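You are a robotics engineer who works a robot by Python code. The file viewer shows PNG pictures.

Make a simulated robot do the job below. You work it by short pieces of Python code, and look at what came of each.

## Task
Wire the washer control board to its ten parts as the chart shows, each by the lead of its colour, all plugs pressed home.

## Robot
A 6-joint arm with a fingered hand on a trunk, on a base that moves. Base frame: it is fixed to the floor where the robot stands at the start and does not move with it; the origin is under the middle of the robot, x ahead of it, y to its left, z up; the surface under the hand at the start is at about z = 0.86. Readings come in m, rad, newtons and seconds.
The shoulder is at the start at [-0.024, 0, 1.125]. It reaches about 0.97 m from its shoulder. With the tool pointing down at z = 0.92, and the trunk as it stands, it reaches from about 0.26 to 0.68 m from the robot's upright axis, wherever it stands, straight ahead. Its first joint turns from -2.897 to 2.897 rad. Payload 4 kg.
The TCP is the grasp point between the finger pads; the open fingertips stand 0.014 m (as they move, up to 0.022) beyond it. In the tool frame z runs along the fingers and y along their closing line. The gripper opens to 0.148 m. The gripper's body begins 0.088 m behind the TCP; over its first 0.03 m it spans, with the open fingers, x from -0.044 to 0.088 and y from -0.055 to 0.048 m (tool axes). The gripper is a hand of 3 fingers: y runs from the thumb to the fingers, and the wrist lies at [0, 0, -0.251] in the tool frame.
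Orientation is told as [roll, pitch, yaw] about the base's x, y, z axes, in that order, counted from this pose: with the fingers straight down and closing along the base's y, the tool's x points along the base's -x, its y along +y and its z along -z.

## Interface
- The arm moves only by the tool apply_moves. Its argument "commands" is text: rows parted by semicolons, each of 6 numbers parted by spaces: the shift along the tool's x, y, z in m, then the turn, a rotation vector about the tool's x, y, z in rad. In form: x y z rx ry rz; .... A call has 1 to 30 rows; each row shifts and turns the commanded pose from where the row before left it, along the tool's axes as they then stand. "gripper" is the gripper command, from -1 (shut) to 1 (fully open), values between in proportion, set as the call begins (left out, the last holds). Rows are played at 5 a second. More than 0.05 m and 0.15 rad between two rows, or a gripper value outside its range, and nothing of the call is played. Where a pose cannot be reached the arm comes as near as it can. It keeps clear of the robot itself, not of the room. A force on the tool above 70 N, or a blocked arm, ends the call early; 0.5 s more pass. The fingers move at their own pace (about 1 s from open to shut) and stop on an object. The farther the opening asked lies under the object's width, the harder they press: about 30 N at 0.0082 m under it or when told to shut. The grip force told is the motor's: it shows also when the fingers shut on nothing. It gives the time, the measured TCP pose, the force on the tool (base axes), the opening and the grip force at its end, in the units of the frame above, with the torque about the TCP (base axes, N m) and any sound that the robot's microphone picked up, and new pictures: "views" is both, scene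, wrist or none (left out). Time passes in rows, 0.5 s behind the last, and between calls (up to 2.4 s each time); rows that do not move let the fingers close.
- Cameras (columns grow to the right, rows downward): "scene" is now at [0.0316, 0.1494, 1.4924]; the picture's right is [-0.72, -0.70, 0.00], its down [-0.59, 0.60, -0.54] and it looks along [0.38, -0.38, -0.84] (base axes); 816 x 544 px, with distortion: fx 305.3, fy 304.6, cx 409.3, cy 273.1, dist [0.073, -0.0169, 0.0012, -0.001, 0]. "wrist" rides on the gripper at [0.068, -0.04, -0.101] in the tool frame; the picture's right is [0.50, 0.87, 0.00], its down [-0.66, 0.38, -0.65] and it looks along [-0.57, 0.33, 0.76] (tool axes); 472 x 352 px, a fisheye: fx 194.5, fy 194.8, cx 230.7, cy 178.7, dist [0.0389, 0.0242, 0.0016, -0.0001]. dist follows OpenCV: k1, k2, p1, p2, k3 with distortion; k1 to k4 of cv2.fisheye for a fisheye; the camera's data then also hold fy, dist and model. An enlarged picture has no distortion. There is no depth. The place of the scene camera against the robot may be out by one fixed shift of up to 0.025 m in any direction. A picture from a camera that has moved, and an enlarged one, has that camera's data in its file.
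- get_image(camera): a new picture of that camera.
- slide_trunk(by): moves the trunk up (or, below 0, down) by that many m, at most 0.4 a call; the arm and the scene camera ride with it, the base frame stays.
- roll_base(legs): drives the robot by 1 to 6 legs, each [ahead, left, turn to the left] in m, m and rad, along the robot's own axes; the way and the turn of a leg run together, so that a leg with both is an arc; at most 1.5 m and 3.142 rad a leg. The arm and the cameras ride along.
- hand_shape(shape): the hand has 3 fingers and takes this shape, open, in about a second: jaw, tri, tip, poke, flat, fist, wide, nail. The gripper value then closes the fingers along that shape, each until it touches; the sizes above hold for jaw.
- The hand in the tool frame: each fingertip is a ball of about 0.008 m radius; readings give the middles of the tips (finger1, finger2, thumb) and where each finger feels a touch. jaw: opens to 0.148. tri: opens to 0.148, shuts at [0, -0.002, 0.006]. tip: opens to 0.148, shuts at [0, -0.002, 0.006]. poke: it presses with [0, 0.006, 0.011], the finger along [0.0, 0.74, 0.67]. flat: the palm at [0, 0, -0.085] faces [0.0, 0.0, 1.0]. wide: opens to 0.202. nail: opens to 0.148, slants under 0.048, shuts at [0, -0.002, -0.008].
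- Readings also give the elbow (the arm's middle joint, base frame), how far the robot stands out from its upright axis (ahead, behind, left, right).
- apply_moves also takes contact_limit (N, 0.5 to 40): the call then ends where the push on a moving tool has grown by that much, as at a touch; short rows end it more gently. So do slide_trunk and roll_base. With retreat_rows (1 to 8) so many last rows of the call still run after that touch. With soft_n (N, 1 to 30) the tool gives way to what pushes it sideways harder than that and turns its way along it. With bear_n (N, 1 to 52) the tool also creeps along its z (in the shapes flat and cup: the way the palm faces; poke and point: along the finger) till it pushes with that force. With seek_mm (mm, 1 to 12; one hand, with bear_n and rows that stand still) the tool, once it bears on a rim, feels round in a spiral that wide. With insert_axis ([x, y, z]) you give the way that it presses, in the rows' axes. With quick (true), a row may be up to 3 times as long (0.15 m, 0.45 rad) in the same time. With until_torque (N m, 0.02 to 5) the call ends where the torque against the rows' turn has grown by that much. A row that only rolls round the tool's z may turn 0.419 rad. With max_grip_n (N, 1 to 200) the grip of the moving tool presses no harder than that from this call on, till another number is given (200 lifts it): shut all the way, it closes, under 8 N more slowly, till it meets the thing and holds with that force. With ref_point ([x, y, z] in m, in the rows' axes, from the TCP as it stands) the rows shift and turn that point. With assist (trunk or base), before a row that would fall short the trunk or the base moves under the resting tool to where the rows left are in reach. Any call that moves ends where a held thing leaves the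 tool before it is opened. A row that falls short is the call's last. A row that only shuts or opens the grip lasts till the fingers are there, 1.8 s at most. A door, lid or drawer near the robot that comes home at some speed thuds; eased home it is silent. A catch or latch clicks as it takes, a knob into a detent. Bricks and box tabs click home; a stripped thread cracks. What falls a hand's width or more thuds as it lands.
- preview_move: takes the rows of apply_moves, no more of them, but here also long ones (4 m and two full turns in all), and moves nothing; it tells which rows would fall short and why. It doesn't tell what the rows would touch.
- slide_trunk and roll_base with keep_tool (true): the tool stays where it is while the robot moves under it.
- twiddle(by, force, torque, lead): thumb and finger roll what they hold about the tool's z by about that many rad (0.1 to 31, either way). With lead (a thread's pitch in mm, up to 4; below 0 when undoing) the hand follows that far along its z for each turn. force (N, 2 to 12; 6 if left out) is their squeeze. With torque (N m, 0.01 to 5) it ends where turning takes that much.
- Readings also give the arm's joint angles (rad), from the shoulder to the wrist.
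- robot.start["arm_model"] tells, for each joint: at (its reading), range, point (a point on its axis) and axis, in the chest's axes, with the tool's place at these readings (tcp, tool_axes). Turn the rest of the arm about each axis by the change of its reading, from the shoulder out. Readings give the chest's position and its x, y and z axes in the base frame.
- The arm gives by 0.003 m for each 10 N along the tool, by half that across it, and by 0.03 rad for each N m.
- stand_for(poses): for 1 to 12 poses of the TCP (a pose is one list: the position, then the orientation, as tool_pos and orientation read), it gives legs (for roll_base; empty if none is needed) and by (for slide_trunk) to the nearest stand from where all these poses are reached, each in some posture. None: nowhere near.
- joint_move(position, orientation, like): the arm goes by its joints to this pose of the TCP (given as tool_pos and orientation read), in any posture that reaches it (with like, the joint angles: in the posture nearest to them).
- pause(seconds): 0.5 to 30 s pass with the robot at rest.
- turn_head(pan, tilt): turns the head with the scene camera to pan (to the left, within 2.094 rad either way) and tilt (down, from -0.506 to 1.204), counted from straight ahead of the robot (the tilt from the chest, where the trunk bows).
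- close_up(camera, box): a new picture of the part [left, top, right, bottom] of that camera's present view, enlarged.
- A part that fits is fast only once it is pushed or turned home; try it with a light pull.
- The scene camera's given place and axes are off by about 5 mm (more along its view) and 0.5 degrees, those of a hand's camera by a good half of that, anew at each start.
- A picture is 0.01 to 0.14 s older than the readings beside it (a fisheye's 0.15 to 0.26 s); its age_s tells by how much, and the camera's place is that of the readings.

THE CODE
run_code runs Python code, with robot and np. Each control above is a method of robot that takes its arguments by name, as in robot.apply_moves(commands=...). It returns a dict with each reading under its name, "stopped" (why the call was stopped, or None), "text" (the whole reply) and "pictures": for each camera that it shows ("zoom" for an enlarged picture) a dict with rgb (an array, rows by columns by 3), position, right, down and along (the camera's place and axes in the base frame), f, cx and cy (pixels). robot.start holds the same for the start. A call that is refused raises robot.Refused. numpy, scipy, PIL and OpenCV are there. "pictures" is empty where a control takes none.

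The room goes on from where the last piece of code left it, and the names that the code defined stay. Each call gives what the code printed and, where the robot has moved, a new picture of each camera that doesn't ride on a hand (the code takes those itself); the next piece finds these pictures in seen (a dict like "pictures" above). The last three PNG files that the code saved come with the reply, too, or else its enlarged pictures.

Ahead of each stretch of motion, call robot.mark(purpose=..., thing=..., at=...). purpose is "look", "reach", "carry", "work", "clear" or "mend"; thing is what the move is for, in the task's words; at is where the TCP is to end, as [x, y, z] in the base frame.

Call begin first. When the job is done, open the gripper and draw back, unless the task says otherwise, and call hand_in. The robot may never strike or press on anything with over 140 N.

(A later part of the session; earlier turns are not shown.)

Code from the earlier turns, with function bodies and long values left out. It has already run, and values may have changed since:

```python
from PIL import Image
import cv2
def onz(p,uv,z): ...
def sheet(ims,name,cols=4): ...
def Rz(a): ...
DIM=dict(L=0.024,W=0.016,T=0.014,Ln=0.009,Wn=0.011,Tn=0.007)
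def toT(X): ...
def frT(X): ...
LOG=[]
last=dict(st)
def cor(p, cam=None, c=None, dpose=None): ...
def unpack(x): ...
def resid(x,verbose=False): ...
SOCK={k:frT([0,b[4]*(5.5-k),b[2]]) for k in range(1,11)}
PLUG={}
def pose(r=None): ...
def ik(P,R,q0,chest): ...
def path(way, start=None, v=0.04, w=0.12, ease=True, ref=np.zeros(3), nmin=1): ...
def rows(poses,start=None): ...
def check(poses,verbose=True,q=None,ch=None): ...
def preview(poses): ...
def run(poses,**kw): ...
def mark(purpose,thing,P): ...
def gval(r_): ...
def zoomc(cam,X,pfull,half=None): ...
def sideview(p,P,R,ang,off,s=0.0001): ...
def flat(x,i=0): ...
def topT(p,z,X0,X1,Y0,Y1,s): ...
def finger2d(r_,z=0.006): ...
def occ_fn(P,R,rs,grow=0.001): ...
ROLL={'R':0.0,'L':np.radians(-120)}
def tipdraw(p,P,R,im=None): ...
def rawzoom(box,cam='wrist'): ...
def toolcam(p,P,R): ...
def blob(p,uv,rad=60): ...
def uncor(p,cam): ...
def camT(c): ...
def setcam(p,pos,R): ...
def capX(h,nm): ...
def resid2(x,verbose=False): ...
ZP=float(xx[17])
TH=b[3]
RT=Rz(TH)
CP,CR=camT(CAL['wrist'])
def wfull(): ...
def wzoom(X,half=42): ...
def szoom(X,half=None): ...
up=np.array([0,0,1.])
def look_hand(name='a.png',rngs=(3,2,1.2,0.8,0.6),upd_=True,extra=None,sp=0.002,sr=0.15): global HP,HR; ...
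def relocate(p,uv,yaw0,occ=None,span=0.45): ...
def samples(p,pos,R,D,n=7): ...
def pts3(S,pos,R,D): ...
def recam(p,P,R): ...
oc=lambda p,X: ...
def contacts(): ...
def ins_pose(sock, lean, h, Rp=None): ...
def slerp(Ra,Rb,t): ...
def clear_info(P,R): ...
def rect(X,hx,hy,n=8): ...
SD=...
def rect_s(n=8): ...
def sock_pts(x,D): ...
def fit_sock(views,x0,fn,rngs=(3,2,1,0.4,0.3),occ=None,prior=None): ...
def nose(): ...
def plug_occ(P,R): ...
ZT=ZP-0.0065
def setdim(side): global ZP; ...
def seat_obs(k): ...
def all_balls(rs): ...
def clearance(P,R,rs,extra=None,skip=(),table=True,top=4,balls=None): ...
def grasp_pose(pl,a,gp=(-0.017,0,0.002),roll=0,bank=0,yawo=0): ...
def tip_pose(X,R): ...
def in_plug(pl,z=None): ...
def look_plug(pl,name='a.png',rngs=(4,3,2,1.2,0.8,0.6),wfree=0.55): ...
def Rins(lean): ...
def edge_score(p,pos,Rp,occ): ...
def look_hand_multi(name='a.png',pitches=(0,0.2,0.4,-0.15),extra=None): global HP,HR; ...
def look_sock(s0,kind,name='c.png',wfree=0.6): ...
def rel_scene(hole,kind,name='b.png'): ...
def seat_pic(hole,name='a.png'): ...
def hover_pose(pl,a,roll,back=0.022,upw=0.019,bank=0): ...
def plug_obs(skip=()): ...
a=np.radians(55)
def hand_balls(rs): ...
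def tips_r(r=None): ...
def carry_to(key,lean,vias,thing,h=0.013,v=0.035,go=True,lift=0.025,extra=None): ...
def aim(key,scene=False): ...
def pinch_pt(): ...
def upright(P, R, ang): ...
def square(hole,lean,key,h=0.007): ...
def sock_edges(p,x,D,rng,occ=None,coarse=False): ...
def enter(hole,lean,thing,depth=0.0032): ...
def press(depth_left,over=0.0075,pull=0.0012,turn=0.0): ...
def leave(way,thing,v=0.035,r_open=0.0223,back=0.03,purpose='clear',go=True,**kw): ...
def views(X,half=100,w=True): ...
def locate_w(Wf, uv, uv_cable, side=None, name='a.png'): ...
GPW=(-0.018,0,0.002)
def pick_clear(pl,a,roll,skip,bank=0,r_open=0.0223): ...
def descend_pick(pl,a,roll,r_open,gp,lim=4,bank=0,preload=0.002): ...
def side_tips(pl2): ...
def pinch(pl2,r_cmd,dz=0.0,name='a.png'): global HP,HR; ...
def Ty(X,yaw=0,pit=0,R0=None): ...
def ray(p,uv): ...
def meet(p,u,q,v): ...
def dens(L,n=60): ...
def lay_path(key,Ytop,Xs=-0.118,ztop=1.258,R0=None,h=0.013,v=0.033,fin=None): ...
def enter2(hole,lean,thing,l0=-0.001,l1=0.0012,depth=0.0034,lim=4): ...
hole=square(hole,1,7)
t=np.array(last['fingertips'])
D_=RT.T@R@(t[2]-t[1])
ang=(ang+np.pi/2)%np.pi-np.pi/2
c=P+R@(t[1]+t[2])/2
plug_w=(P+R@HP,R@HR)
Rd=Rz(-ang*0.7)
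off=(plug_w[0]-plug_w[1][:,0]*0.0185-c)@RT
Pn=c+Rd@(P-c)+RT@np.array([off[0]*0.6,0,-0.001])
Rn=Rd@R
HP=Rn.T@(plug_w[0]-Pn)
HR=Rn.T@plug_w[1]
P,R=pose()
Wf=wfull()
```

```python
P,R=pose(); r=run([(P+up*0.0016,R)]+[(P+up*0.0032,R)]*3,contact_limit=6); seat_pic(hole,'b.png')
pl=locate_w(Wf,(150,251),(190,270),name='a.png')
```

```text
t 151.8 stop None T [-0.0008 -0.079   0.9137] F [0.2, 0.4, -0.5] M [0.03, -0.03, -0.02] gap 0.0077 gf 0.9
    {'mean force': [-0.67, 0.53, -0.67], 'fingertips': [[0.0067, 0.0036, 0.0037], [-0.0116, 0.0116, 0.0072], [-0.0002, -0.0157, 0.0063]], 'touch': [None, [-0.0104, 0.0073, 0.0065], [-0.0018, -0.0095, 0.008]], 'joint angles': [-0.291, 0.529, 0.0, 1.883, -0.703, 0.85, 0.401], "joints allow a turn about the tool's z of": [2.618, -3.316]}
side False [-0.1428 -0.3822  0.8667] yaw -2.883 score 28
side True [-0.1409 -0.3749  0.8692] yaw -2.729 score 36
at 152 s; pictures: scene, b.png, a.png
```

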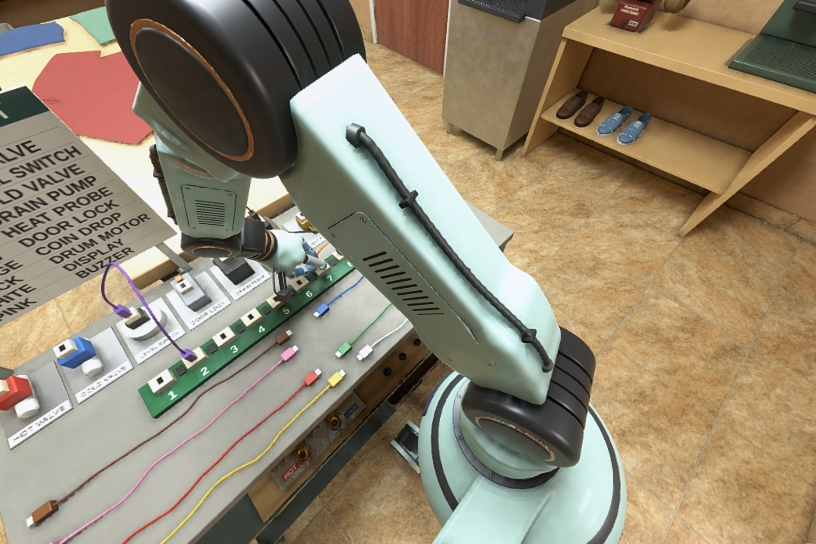

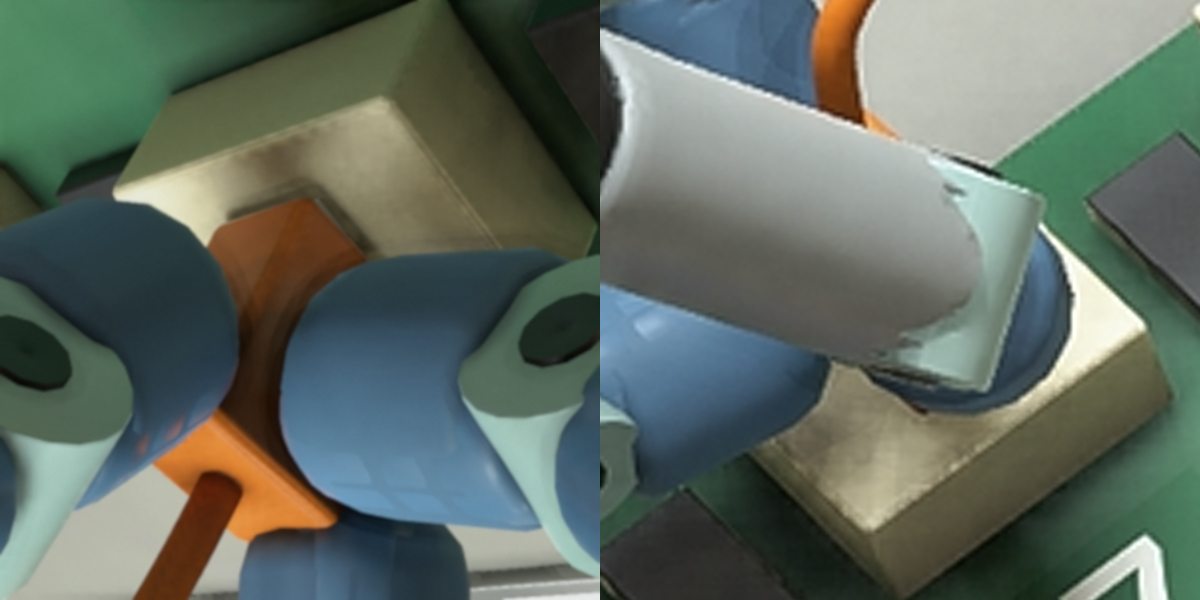

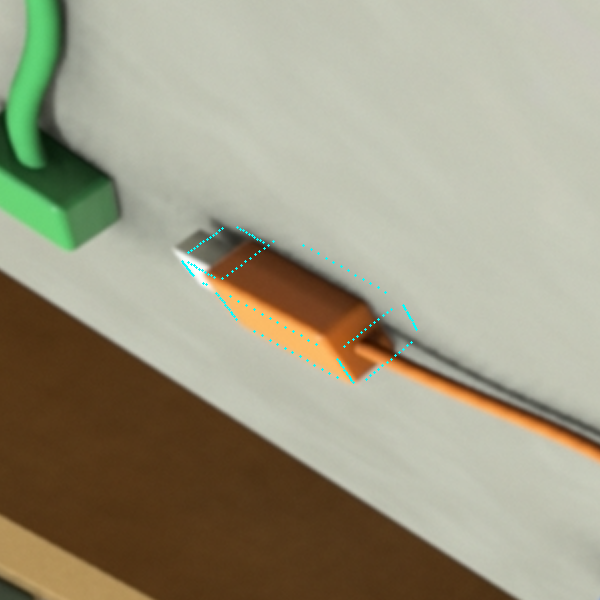

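```python
setdim(False)
pw=wzoom(hole+up*0.002,14); Image.fromarray(cv2.resize(pw['rgb'],None,fx=1.6,fy=1.6,interpolation=cv2.INTER_CUBIC)).save('a.png')
ps=szoom(SOCK[2]+up*0.005,16); Image.fromarray(ps['rgb']).save('b.png')
print(LOG[-3].get('heard'),LOG[-2].get('heard'),LOG[-1].get('heard'))
```

```text
snap None None
at 152 s; pictures: a.png, b.png
```

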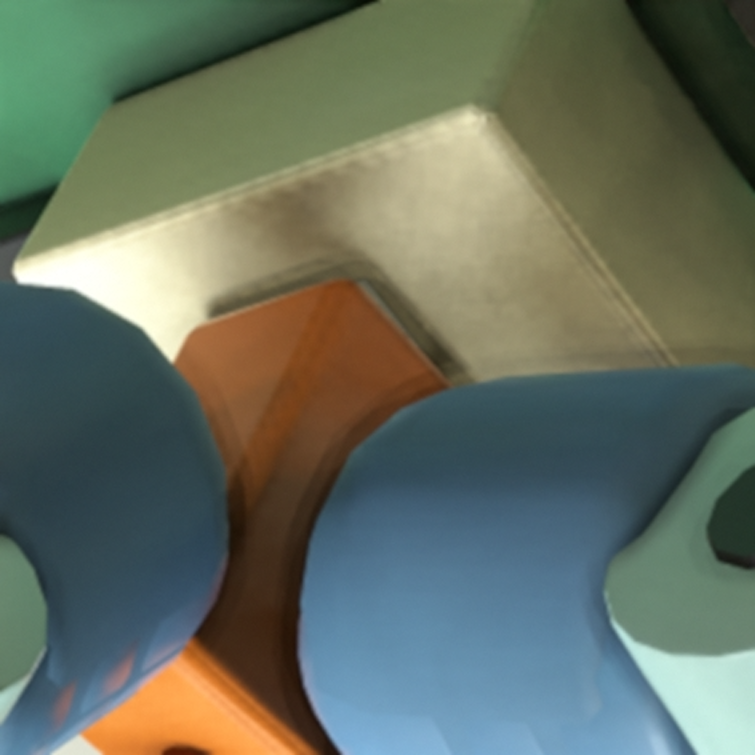

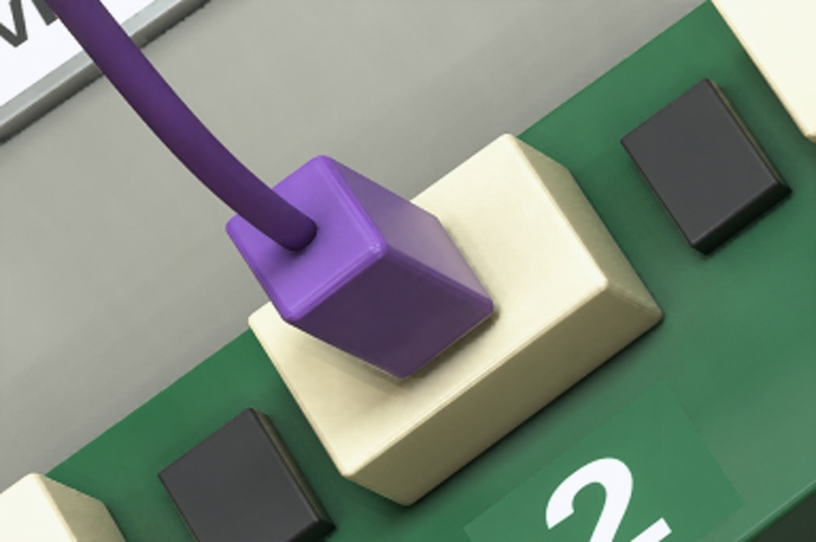

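```python
print(SD)
A=onz(pw,np.array([[484,115],[20,266],[354,279],[192,328]])/1.6,hole[2]); print((A-A[0])@RT)
v=(hole-pw['position'])@RT; print(v/-v[2])
A=onz(ps,np.array([[347,473],[606,286],[403,378],[495,311]]),SOCK[2][2]); print((A-A[0])@RT); v=(SOCK[2]-ps['position'])@RT; print(v/-v[2])
```

```text
{'part': {'tx': 0.0138, 'ty': 0.0114, 'ox': 0.0074, 'oy': 0.0047, 'ix': 0.0067, 'iy': 0.0041}, 'board': {'tx': 0.0138, 'ty': 0.017, 'ox': 0.0074, 'oy': 0.0047, 'ix': 0.0067, 'iy': 0.0041}}
[[ 0.      0.      0.    ]
 [-0.0003 -0.0331  0.    ]
 [ 0.0067 -0.0136  0.    ]
 [ 0.0067 -0.0256  0.    ]]
[ 0.7303 -1.0294 -1.    ]
[[ 0.      0.      0.    ]
 [-0.0004 -0.033   0.    ]
 [ 0.0064 -0.01    0.    ]
 [ 0.0064 -0.0218  0.    ]]
[ 0.7231  0.2691 -1.    ]
at 152 s; pictures: none, as the robot has not moved
```

```python
pl=locate_w(Wf,(150,251),(190,270),side=False,name='a.png')
PLUG[('orange','R')]=pl.copy(); PLUG.pop(('orange','L'))
P,R=pose()
for nm in ('R','L'):
    roll=ROLL[nm]; Ph,Rh=hover_pose(pl,a,roll); print(nm,pick_clear(pl,a,roll,[('orange','R')]),toT(Ph+Rh@CP),toT(Ph-Rh[:,2]*0.251))
    n=Rz(pl[3])[:,0]
    way=[(frT([-0.075,-0.07,1.0]),slerp(R,Rh,0.05)),(frT([-0.11,-0.2,1.06]),slerp(R,Rh,0.5)),(Ph+up*0.06-n*0.01,slerp(R,Rh,0.95)),(Ph,Rh)]
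    pp=leave(way,'orange lead',go=False)
```

```text
side False [-0.1426 -0.3809  0.8667] yaw -2.697 score 29
R [(np.float64(21.8), 'blueR', 0), (np.float64(30.0), 'greenR', 0), (34.6, 'board', 3)] [-0.0819 -0.2739  0.9899] [ 0.0783 -0.2758  1.0419]
n 18 ikerr 0.0000 max dq [0.1  0.11 0.   0.1  0.06 0.09 0.14] end q [ 0.31  0.88  0.    1.48 -0.56  1.47 -0.45] min|q6| 0.85
path clear (16.3, 'table', 25)
L [(np.float64(21.8), 'blueR', 0), (np.float64(30.0), 'greenR', 0), (34.6, 'board', 29)] [-0.0222 -0.401   0.9909] [ 0.0783 -0.2758  1.0419]
n 27 ikerr 0.0000 max dq [0.06 0.11 0.   0.11 0.07 0.05 0.2 ] end q [ 0.31  0.88  0.    1.48 -0.56  1.47 -2.54] min|q6| 0.85
path clear (16.3, 'table', 51)
at 152 s; pictures: a.png
```

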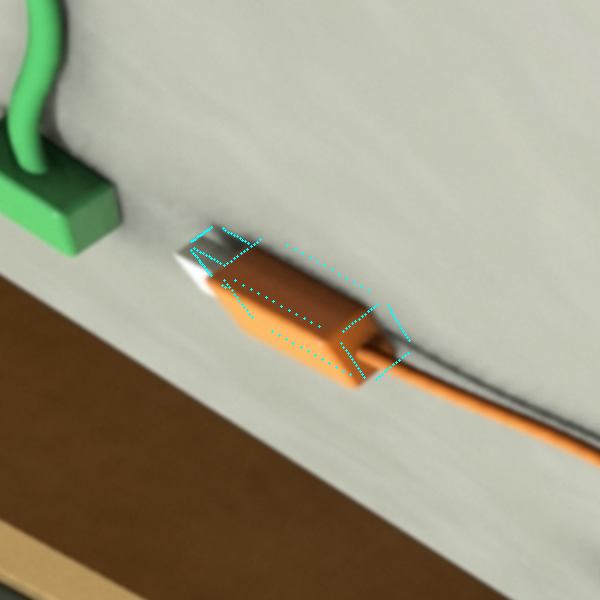

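```python
roll=ROLL['R']; Ph,Rh=hover_pose(pl,a,roll); n=Rz(pl[3])[:,0]
way=[(frT([-0.075,-0.07,1.0]),slerp(R,Rh,0.05)),(frT([-0.115,-0.2,1.05]),slerp(R,Rh,0.45)),(frT([-0.118,-0.30,1.01]),slerp(R,Rh,0.7))]
pp=leave(way,'orange lead',purpose='reach')
Wf=wfull(); Image.fromarray(cv2.resize(Wf['rgb'],None,fx=2,fy=2,interpolation=cv2.INTER_CUBIC)).save('a.png')
Image.fromarray(cv2.resize(wzoom(pl[:3],36)['rgb'],None,fx=1.5,fy=1.5)).save('b.png')
```

```text
n 14 ikerr 0.0000 max dq [0.1  0.09 0.   0.1  0.06 0.07 0.13] end q [ 0.2   0.44  0.    1.81 -0.51  1.34 -0.37] min|q6| 0.85
path clear (51.2, 'plug_7', 25)
t 155.7 stop None T [-0.1162 -0.3005  1.0104] F [0.2, 0.1, -0.8] M [0.02, 0.0, 0.01] gap 0.028 gf 0.1
    {'fingertips': [[0.0192, 0.0103, 0.0062], [-0.0196, 0.0099, 0.0056], [0.0001, -0.0229, 0.0061]], 'joint angles': [0.201, 0.443, 0.0, 1.808, -0.515, 1.339, -0.368], "joints allow a turn about the tool's z of": [3.316, -2.618]}
at 156 s; pictures: scene, a.png, b.png
```

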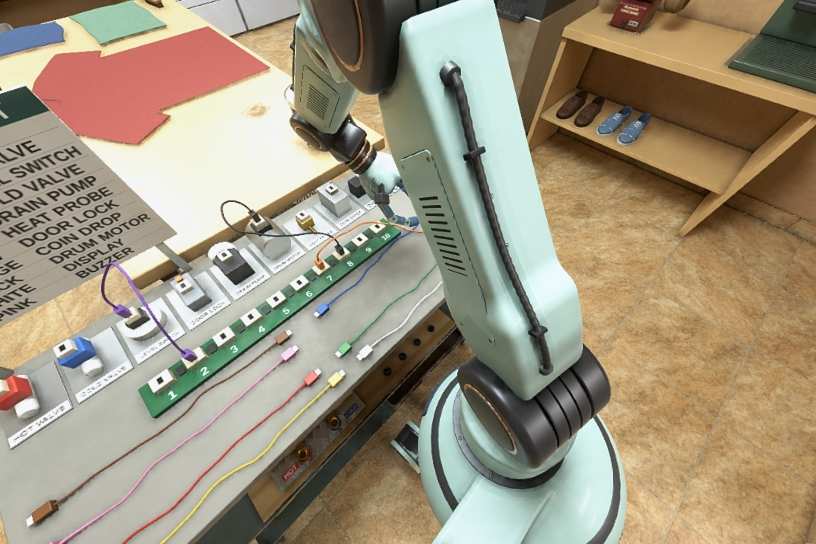

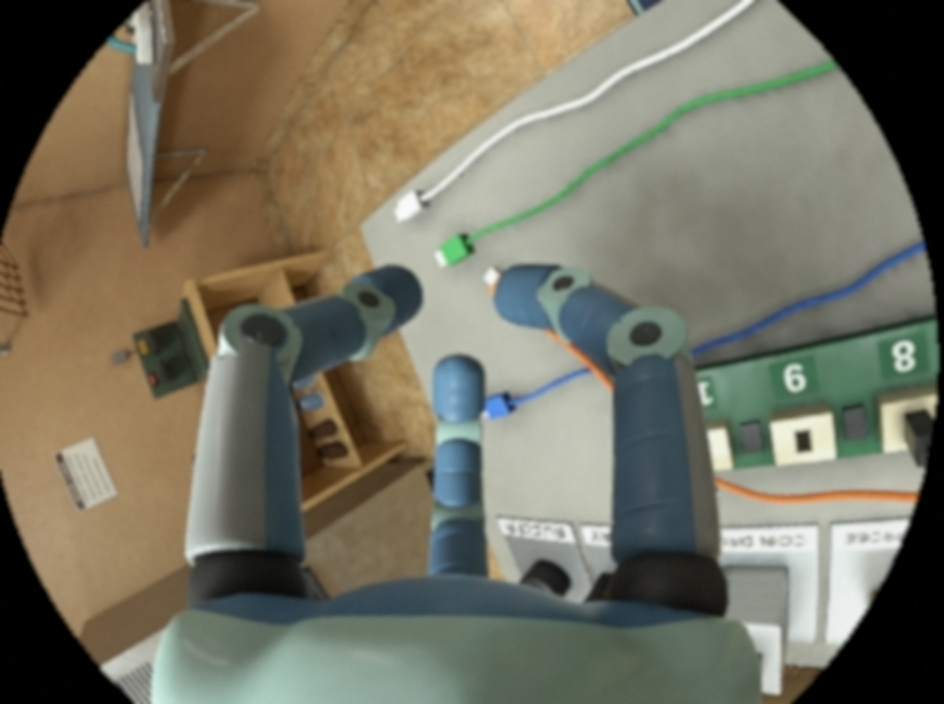

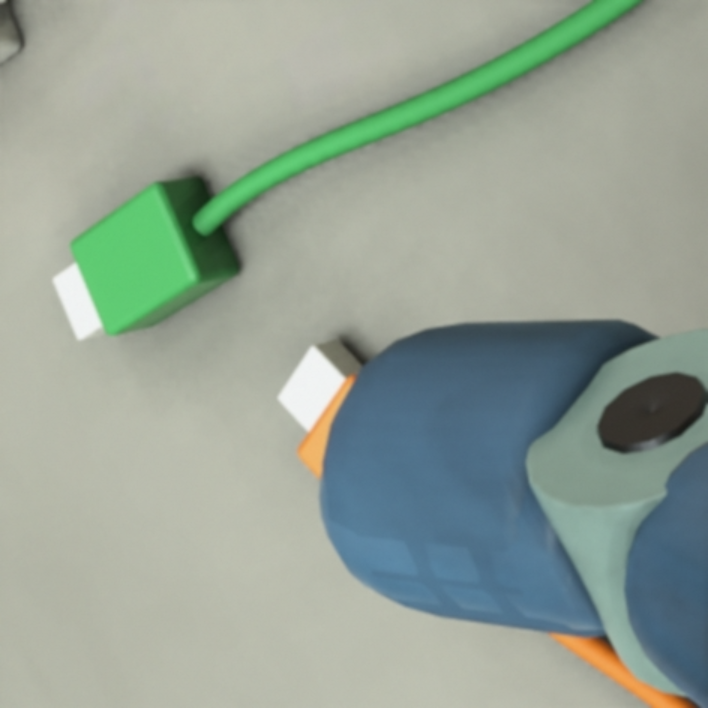

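```python
pw=wzoom(pl[:3],36)
A=onz(pw,np.array([[279,398],[316,346],[347,377],[308,430]])/1.5,ZT+0.0099); T_=np.array([toT(x) for x in A]); print(T_, np.linalg.norm(A[0]-A[1]))
e=A[0]-A[1]; yaw=np.arctan2(e[1],e[0])-np.pi/2; c=(A[0]+A[1])/2-Rz(yaw)[:,0]*0.009; pl=np.r_[c[:2],ZP,yaw]; print(toT(pl[:3]),yaw-TH)
g=onz(pw,np.array([[54,279],[80,339]])/1.5,ZT+0.0099); print(toT(g.mean(0)),toT(PLUG[('green','R')][:3]))
PLUG[('orange','R')]=pl.copy(); print(pick_clear(pl,a,roll,[('orange','R')]))
cab=onz(Wf,np.array([[555,335],[610,385]])/2,0.89); print([toT(x) for x in cab])
```

```text
[[-0.144  -0.3916  0.8701]
 [-0.1489 -0.3809  0.8701]
 [-0.1424 -0.3774  0.8701]
 [-0.1373 -0.3884  0.8701]] 0.01175771206407465
[-0.1383 -0.3825  0.8667] -2.7105446080800966
[-0.1742 -0.4288  0.8701] [-0.1765 -0.4252  0.8667]
[(np.float64(18.4), 'blueR', 0), (31.2, 'board', 4), (np.float64(32.2), 'greenR', 0)]
[array([-0.0909, -0.3387,  0.89  ]), array([-0.0515, -0.3127,  0.89  ])]
at 156 s; pictures: 506_zoom.png
```

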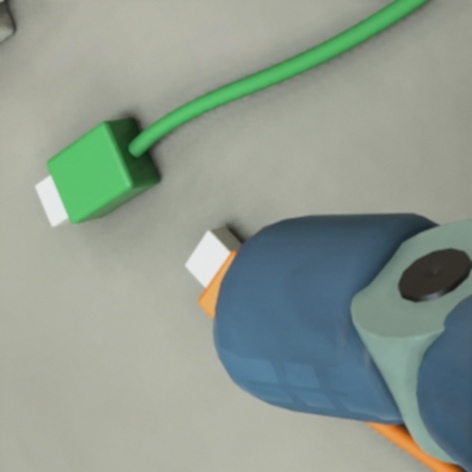

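```python
Ph,Rh=hover_pose(pl,a,roll); n=Rz(pl[3])[:,0]; P,R=pose()
pp=path([(Ph+up*0.045-n*0.004,slerp(R,Rh,0.85)),(Ph,Rh)],v=0.028); check(pp)
mark('reach','orange lead',grasp_pose(pl,a,gp=GPW,roll=roll)[0]); run(pp)
pl2=look_plug(pl)
```

```text
n 7 ikerr 0.0000 max dq [0.04 0.1  0.   0.09 0.01 0.05 0.03] end q [ 0.31  0.9   0.    1.45 -0.55  1.49 -0.46] min|q6| 1.34
t 157.6 stop None T [-0.1058 -0.3635  0.8969] F [-0.3, 0.8, 0.0] M [0.0, -0.01, 0.02] gap 0.028 gf 0.0
    {'fingertips': [[0.0192, 0.0103, 0.0062], [-0.0196, 0.0099, 0.0056], [0.0001, -0.0229, 0.0061]], 'joint angles': [0.307, 0.895, 0.0, 1.454, -0.548, 1.482, -0.452], "joints allow a turn about the tool's z of": [3.316, -2.443]}
plug moved by [-0.0037 -0.0013  0.0002] 0.031 fit 0.07 free dz 0.0003 0.058 | T [-0.142  -0.3838  0.8669] yaw -2.679
at 158 s; pictures: scene, a.png
```

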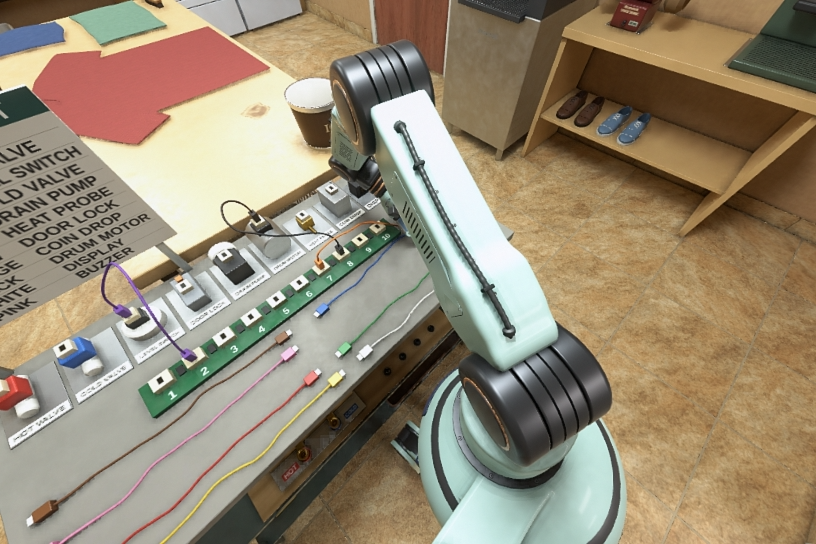

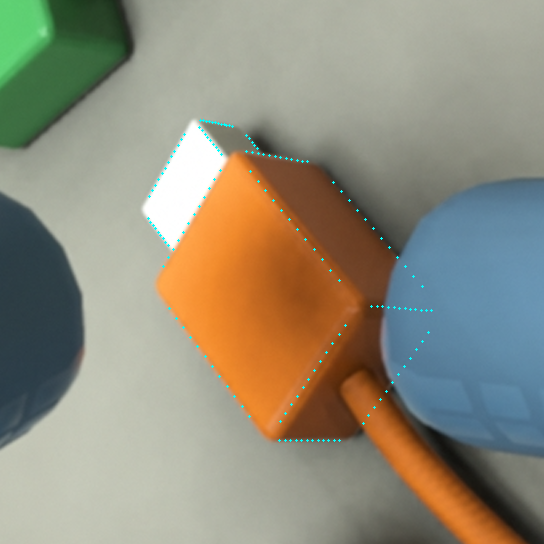

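```python
Pg,Rg=descend_pick(pl2,a,roll,0.0223,GPW)
pl3=look_plug(pl2); print(side_tips(pl3))
```

```text
t 160.6 stop stopped in row 12: the force on the tool changed by as much as was asked; the commanded pose now lies on the row's line, as far along as the tool got T [-0.125  -0.3768  0.8798] F [-0.7, -0.5, 5.7] M [-0.03, -0.04, 0.05] gap 0.028 gf 0.1
    {'fingertips': [[0.0198, 0.0089, 0.006], [-0.0192, 0.0109, 0.0061], [0.0001, -0.0229, 0.0061]], 'touch': [[0.0217, 0.0174, 0.0112], [-0.0216, 0.017, 0.0112], None], 'joint angles': [0.333, 0.895, 0.0, 1.527, -0.59, 1.403, -0.438], "joints allow a turn about the tool's z of": [3.316, -2.443], 'stopped in row 12': "the force on the tool changed by as much as was asked; the commanded pose now lies on the row's line, as far along as the tool got"}
off target [ 0.0019 -0.0006  0.0007] tips z [np.float64(0.0089), np.float64(0.0072), np.float64(0.0349)]
plug moved by [0.0015 0.0006 0.0003] -0.003 fit 0.056 free dz 0.0008 0.042 | T [-0.1405 -0.3832  0.8672] yaw -2.682
[[-0.018   0.0204  0.0001]
 [-0.017  -0.0186  0.0018]]
at 161 s; pictures: scene, a.png
```

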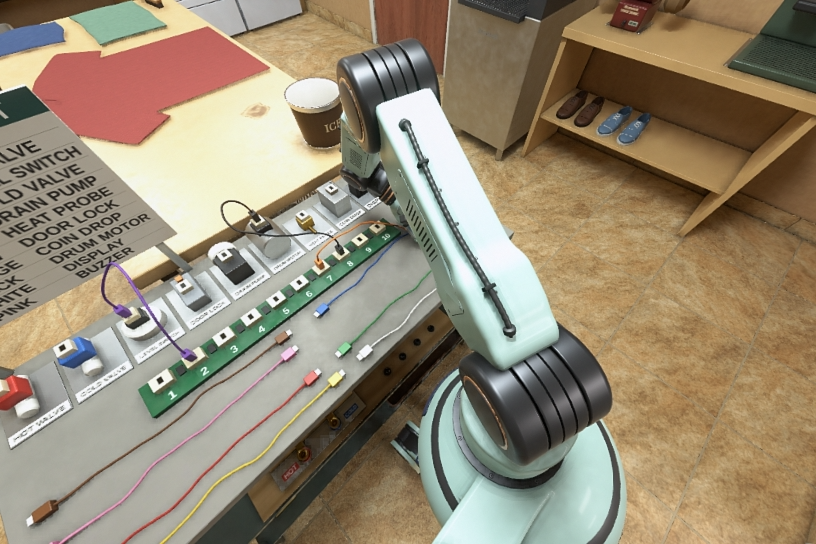

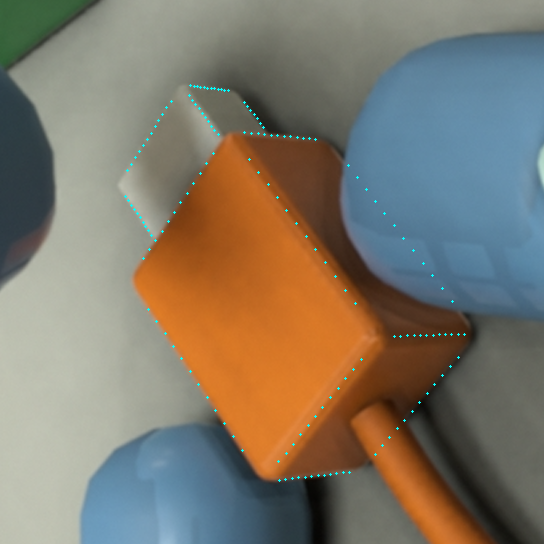

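```python
pinch(pl3,0.0155); print(HP)
pp=carry_to('coin',-1,[((-0.06,-0.385,0.965),0.25),((0.075,-0.32,1.015),0.75)],'orange lead',go=False)
```

```text
t 162.1 stop None T [-0.1267 -0.377   0.8794] F [-0.1, 0.4, 0.6] M [-0.02, -0.02, 0.01] gap 0.0138 gf 0.0
    {'mean force': [-0.24, -0.11, 0.6], 'fingertips': [[0.0149, 0.0081, 0.0069], [-0.015, 0.0078, 0.0073], [-0.0004, -0.0156, 0.0059]], 'touch': [[0.0094, 0.0079, 0.0068], [-0.0096, 0.0079, 0.0072], None], 'joint angles': [0.333, 0.897, 0.0, 1.527, -0.588, 1.401, -0.44], "joints allow a turn about the tool's z of": [3.316, -2.443]}
in hand shift [ 0.0001  0.0001 -0.0001 -0.0027 -0.0027 -0.0008] fit 0.060 score 28
   lean 36.7 deg
   tip [-0.0172 -0.0143  0.0016] touch [-0.0171 -0.0088  0.002 ]
   tip [-0.0161  0.0155  0.0022] touch [-0.0164  0.0101  0.0021]
   tip [-0.0036  0.0003  0.0215] touch None
[ 0.0002 -0.0005  0.0216]
n 19 ikerr 0.0000 max dq [0.02 0.08 0.   0.12 0.09 0.05 0.14] end q [ 0.47  1.04  0.    0.72  0.62  1.6  -2.1 ] min|q6| 1.32
path clear (18.5, 'coin_s', 77) seat [(1.4, 'coin_s', 77), (6.8, 'coin', 77), (28.3, 'display_s', 61)]
  wrist [ 0.1542 -0.4126  1.1743] cam [ 0.0818 -0.3549  1.0337] maxX fingers 0.204 low 0.950 tilt 36.7
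at 162 s; pictures: scene, a.png
```

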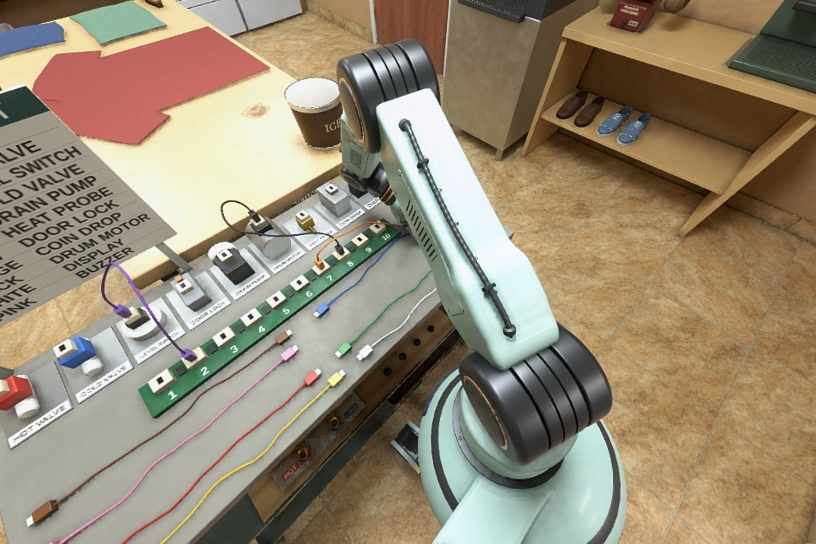

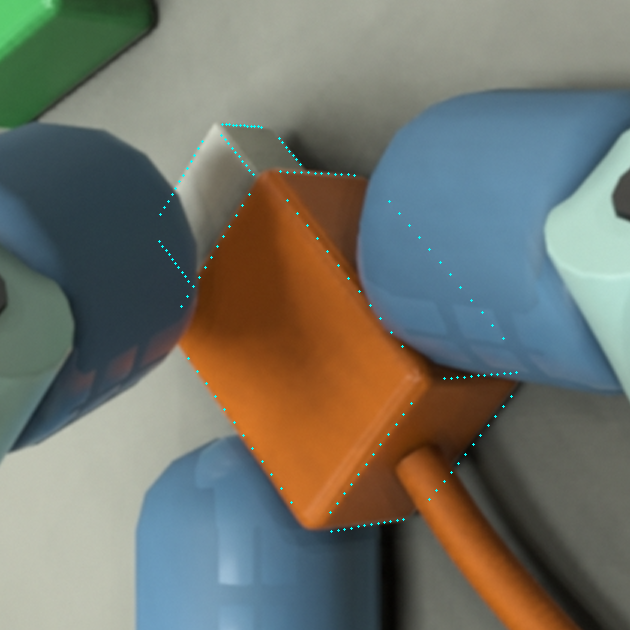

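```python
def repinch(r_cmd,fmax=15,dz=0.0,name='a.png'):
    global HP,HR
    P,R=pose(); t=np.array(last['fingertips']); L_=(t-HP)@HR; side=np.argsort(-abs(L_[:,1]))[:2]
    r=run([(P+up*dz,R)]*3,gripper=gval(r_cmd),max_grip_n=fmax)
    t2=np.array(last['fingertips']); H0,HR0=HP.copy(),HR.copy(); sh=t2[side].mean(0)-t[side].mean(0); best=None
    for k in (0.0,1.0):
        HP=H0+sh*k; HR=HR0.copy(); s_=lhm(None,(0,0.12),quiet=True)
        if best is None or s_>best[0]: best=(s_,HP.copy(),HR.copy())
    HP,HR=best[1:]; lhm(name,(0,)); print(HP)
repinch(0.012)
```

```text
t 163.3 stop None T [-0.1266 -0.3771  0.8791] F [0.9, 0.4, 0.5] M [0.01, 0.02, -0.05] gap 0.0127 gf 15.2
    {'mean force': [-0.12, 0.02, -0.31], 'fingertips': [[0.0142, 0.002, 0.0048], [-0.0145, 0.0038, 0.0057], [-0.0001, -0.0066, 0.0021]], 'touch': [[0.008, 0.0025, 0.0056], [-0.0094, 0.003, 0.0054], [0.0, -0.0015, 0.0047]], 'joint angles': [0.333, 0.897, 0.0, 1.527, -0.588, 1.401, -0.44], "joints allow a turn about the tool's z of": [3.316, -2.443]}
in hand shift [ 0.0001  0.0001 -0.      0.0046  0.0041  0.0006] fit 0.043 score 27
   lean 38.6 deg
   tip [-0.017  -0.0146  0.005 ] touch [-0.0166 -0.0084  0.0041]
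   tip [-0.0168  0.0141  0.0029] touch [-0.0167  0.009   0.0037]
   tip [-0.0135 -0.0004  0.0133] touch [-0.0146 -0.0005  0.0077]
[-0.0008 -0.0046  0.0209]
at 163 s; pictures: scene, a.png
```

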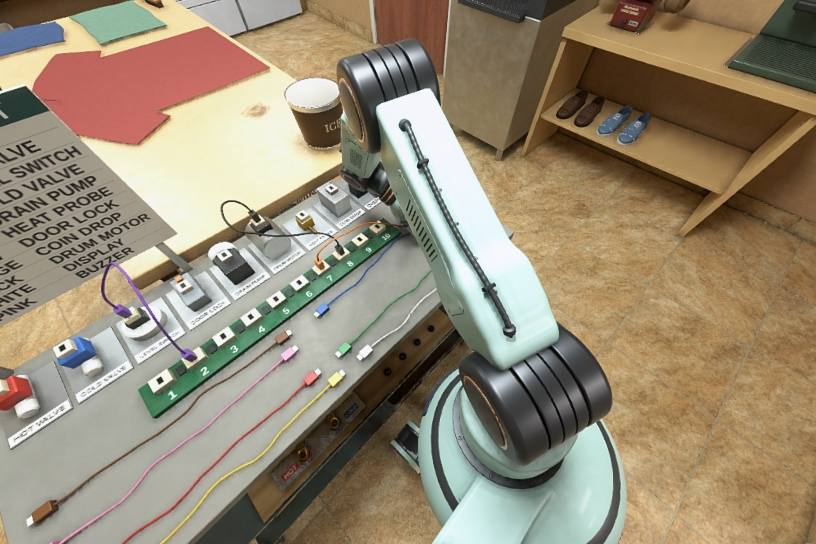

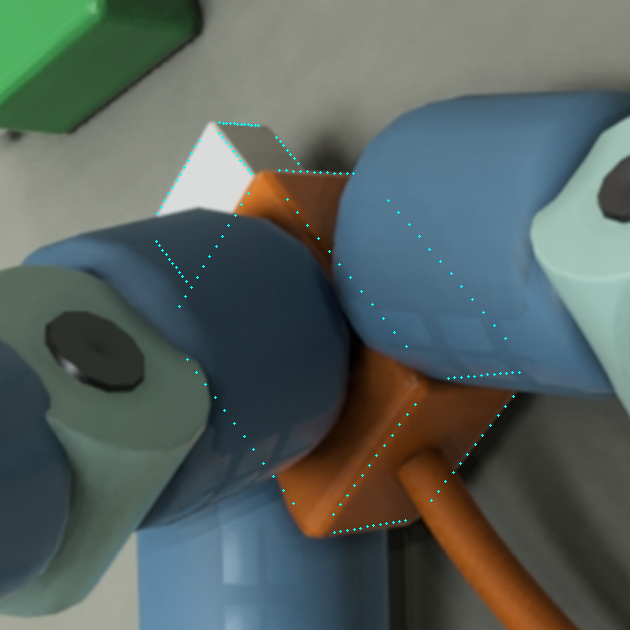

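```python
pp=carry_to('coin',-1,[((-0.06,-0.385,0.965),0.25),((0.075,-0.32,1.015),0.75)],'orange lead')
hole=aim('coin'); print(toT(hole))
```

```text
n 20 ikerr 0.0000 max dq [0.02 0.08 0.   0.11 0.09 0.05 0.13] end q [ 0.47  1.06  0.    0.67  0.64  1.64 -2.11] min|q6| 1.33
path clear (26.7, 'coin_s', 77) seat [(4.7, 'coin_s', 77), (15.7, 'coin', 73), (32.0, 'display_s', 61)]
  wrist [ 0.157  -0.4159  1.1709] cam [ 0.0833 -0.3554  1.0322] maxX fingers 0.203 low 0.958 tilt 38.6
t 167.8 stop None T [ 0.1521 -0.2582  0.9769] F [-1.1, -0.1, -0.5] M [-0.02, 0.01, 0.02] gap 0.0129 gf 15.2
    {'fingertips': [[0.0131, 0.0039, 0.0043], [-0.0146, 0.0039, 0.0052], [-0.0001, -0.0066, 0.0021]], 'touch': [[0.0081, 0.0038, 0.0046], [-0.0101, 0.0044, 0.0049], [0.0001, -0.0012, 0.005]], 'joint angles': [0.473, 1.058, 0.0, 0.686, 0.646, 1.637, -2.117], "joints allow a turn about the tool's z of": [5.061, -0.873]}
in hand shift [ 0.      0.0007  0.0005 -0.0536  0.0597 -0.0123] fit 0.043 score 33
   lean 35.2 deg
   tip [-0.0184 -0.0142  0.0026] touch [-0.0181 -0.0092  0.0027]
   tip [-0.0175  0.0135  0.0034] touch [-0.018  0.009  0.003]
   tip [-0.0141 -0.0015  0.0131] touch [-0.0148 -0.0014  0.007 ]
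socket shift [ 0.0003 -0.0009  0.    ] yaw 0.001 fit 0.020 | free [ 0.0008 -0.0001 -0.0007] 0.011 [8 8 8 8] | nose-hole [-0.0007  0.0027  0.016 ]
[ 0.1534 -0.2502  0.9329]
at 168 s; pictures: scene, a.png, c.png
```

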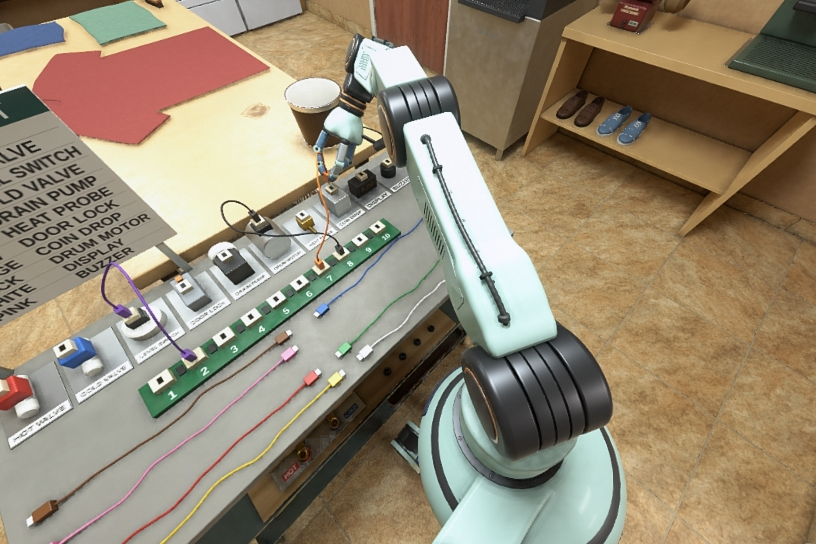

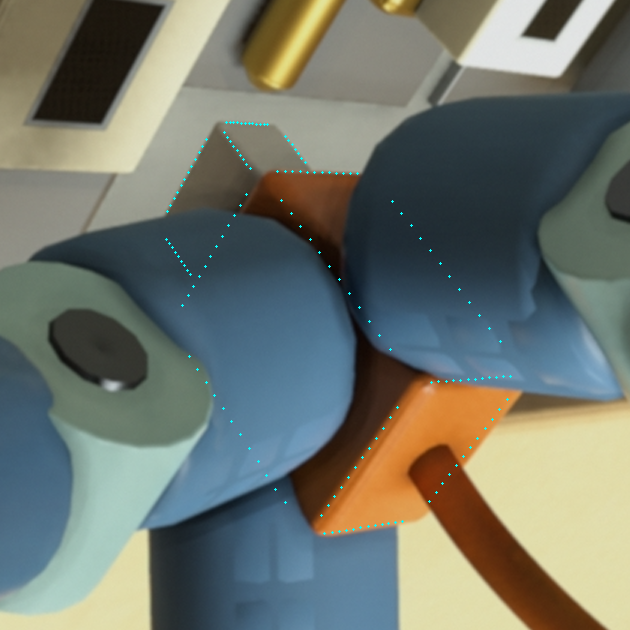

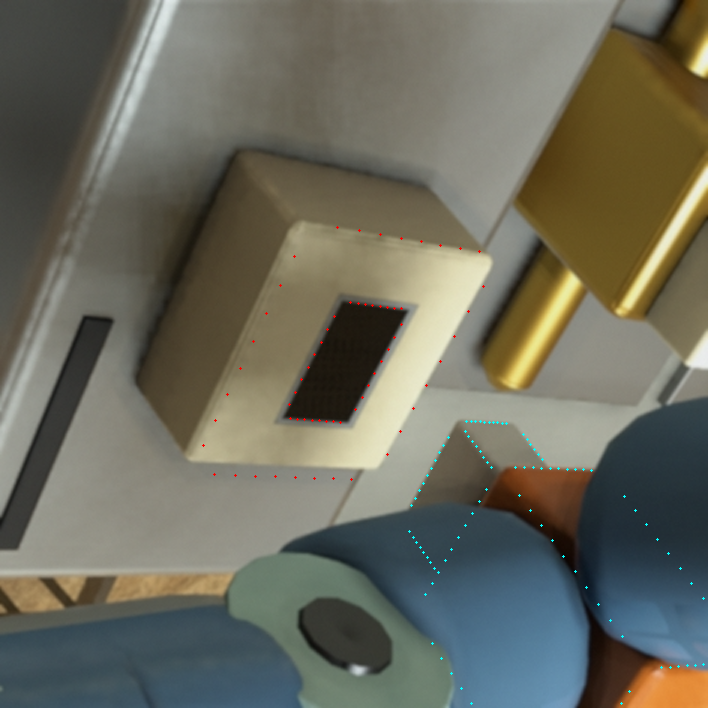

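```python
hole=square(hole,-1,'coin',h=0.008); h2=rel_scene(hole,'part'); print((h2-hole)@RT)
```

```text
turn 0.086
t 168.5 stop None T [ 0.1509 -0.2597  0.9699] F [0.3, -0.1, -1.1] M [0.0, 0.0, -0.02] gap 0.0118 gf 14.8
    {'fingertips': [[0.0131, 0.0039, 0.0043], [-0.0146, 0.0039, 0.0052], [-0.0001, -0.0066, 0.0021]], 'touch': [[0.0081, 0.0039, 0.0047], [-0.0098, 0.0038, 0.0058], [0.0006, -0.0013, 0.0064]], 'joint angles': [0.466, 0.988, 0.0, 0.822, 0.616, 1.515, -2.107], "joints allow a turn about the tool's z of": [5.061, -0.873]}
in hand shift [-0.0002 -0.0002  0.0002  0.0052  0.0152  0.0008] fit 0.026 score 32
   lean 34.3 deg
   tip [-0.0183 -0.014   0.0024] touch [-0.0179 -0.009   0.0025]
   tip [-0.0173  0.0137  0.0032] touch [-0.0168  0.0089  0.0027]
   tip [-0.0141 -0.0013  0.013 ] touch [-0.0135 -0.0017  0.0061]
socket shift [-0.0023 -0.0026  0.    ] yaw -0.000 fit 0.045 | free [-0.0013 -0.0014 -0.0012] 0.015 [8 8 8 8] | nose-hole [0.0001 0.0013 0.0097]
scene fits 0.16 0.07 wrist [0.0001 0.0013 0.0097] joint [-0.0011 -0.0001  0.0108] scene resid [0.0007 0.0004 0.0006]
[ 0.0013  0.0015 -0.0011]
at 168 s; pictures: scene, a.png, c.png, b.png
```

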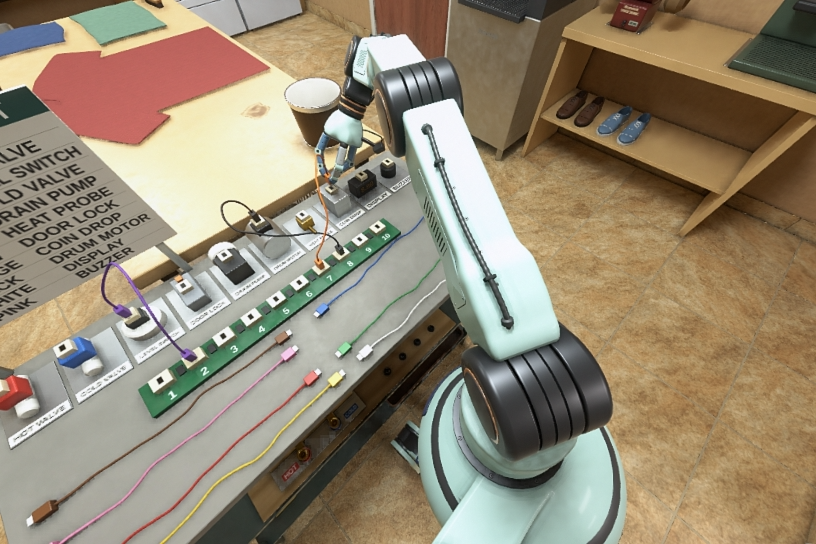

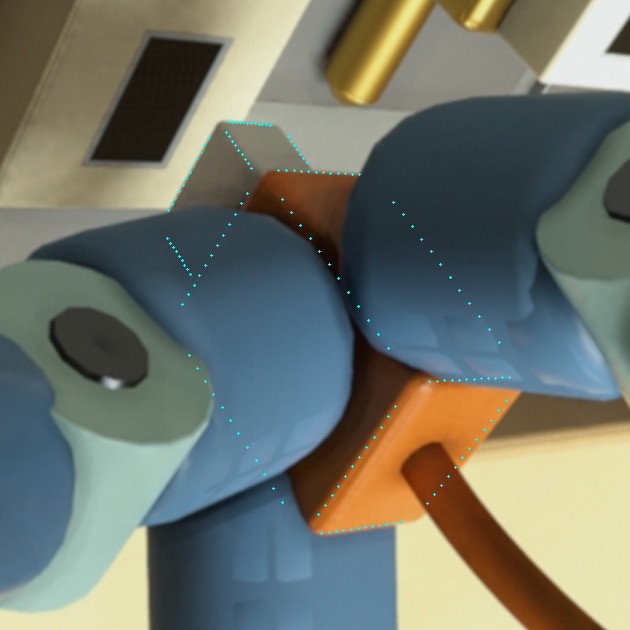

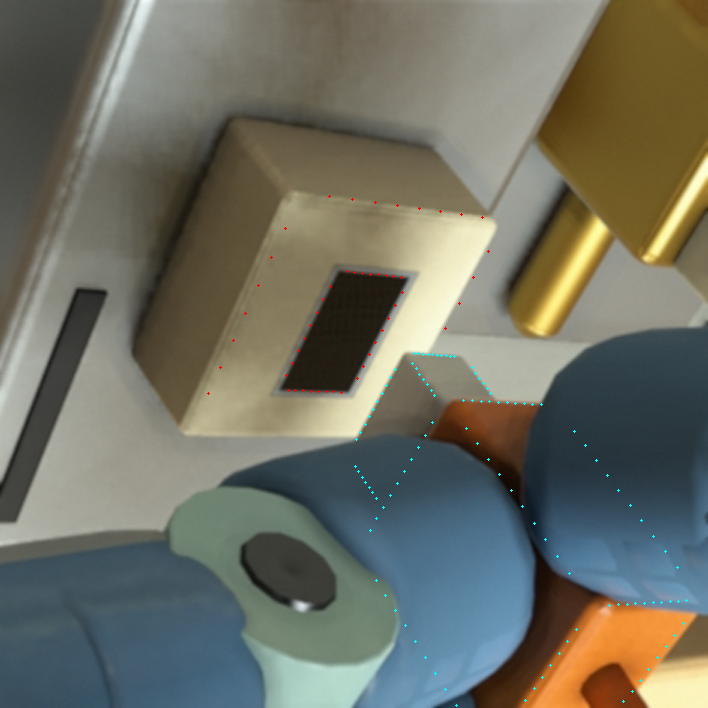

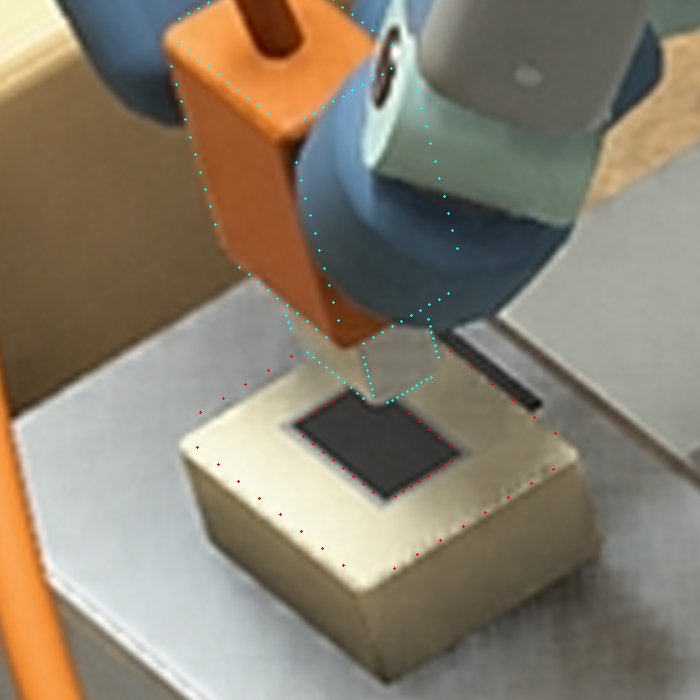

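```python
hole=h2; enter2(hole,-1,'orange lead',l0=-0.0006,l1=0.0002,depth=0.0034)
```

```text
t 170.2 stop stopped in row 6: the force on the tool changed by as much as was asked; the commanded pose now lies on the row's line, as far along as the tool got T [ 0.1526 -0.2603  0.9599] F [-0.3, -0.8, 0.5] M [0.02, 0.04, 0.0] gap 0.0124 gf 15.3
    {'fingertips': [[0.0131, 0.0039, 0.0043], [-0.0135, 0.0055, 0.0055], [-0.0001, -0.0066, 0.0021]], 'touch': [[0.0077, 0.0038, 0.0038], [-0.0099, 0.0052, 0.0049], [0.0005, 0.0003, 0.0055]], 'joint angles': [0.459, 0.995, 0.0, 0.824, 0.597, 1.494, -2.114], "joints allow a turn about the tool's z of": [5.061, -0.873], 'stopped in row 6': "the force on the tool changed by as much as was asked; the commanded pose now lies on the row's line, as far along as the tool got"}
nose-hole [ 0.0006 -0.0013  0.0006] rows 11
at 170 s; pictures: scene, a.png
```

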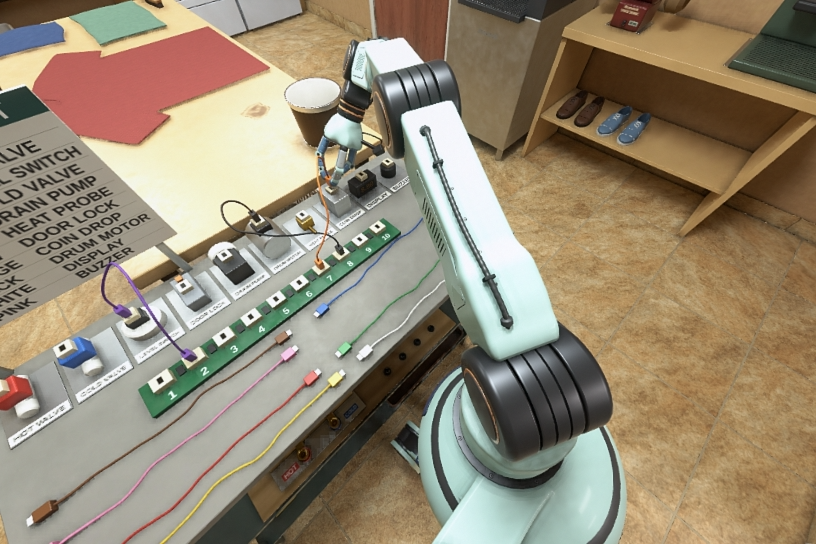

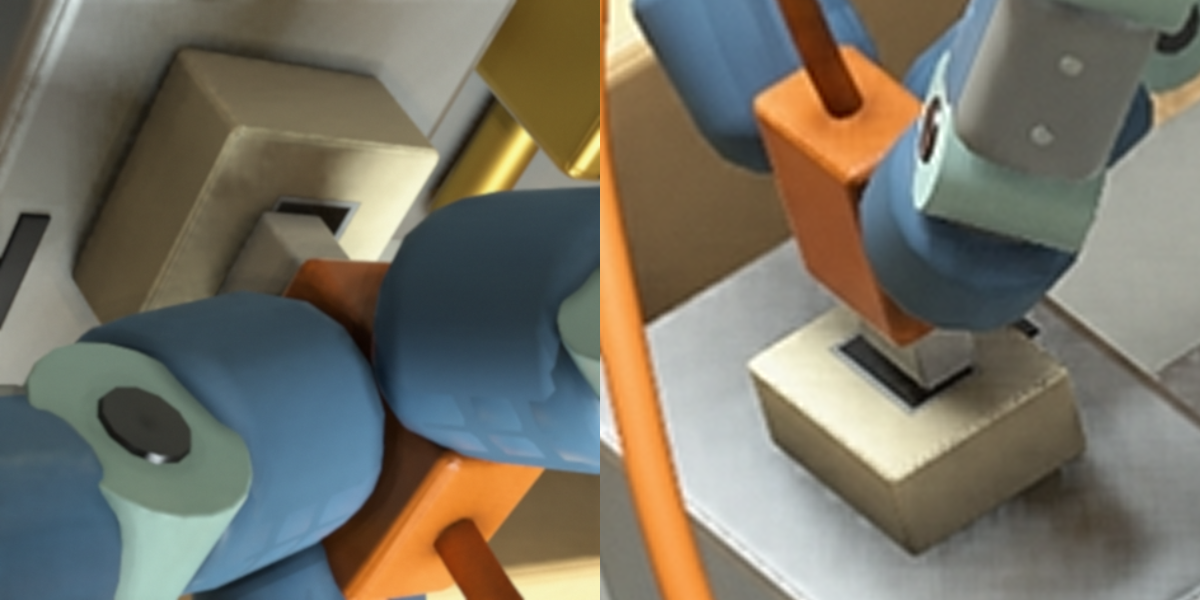

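```python
pw=wzoom(hole+up*0.002,14); ps=szoom(hole+up*0.003,10)
sheet([cv2.resize(pw['rgb'],(708,708),interpolation=cv2.INTER_CUBIC),cv2.resize(ps['rgb'][:, 137:679],(708,708),interpolation=cv2.INTER_CUBIC)],'a.png'); print(pw['rgb'].shape,ps['rgb'].shape)
```

```text
(472, 472, 3) (542, 816, 3)
at 170 s; pictures: a.png
```

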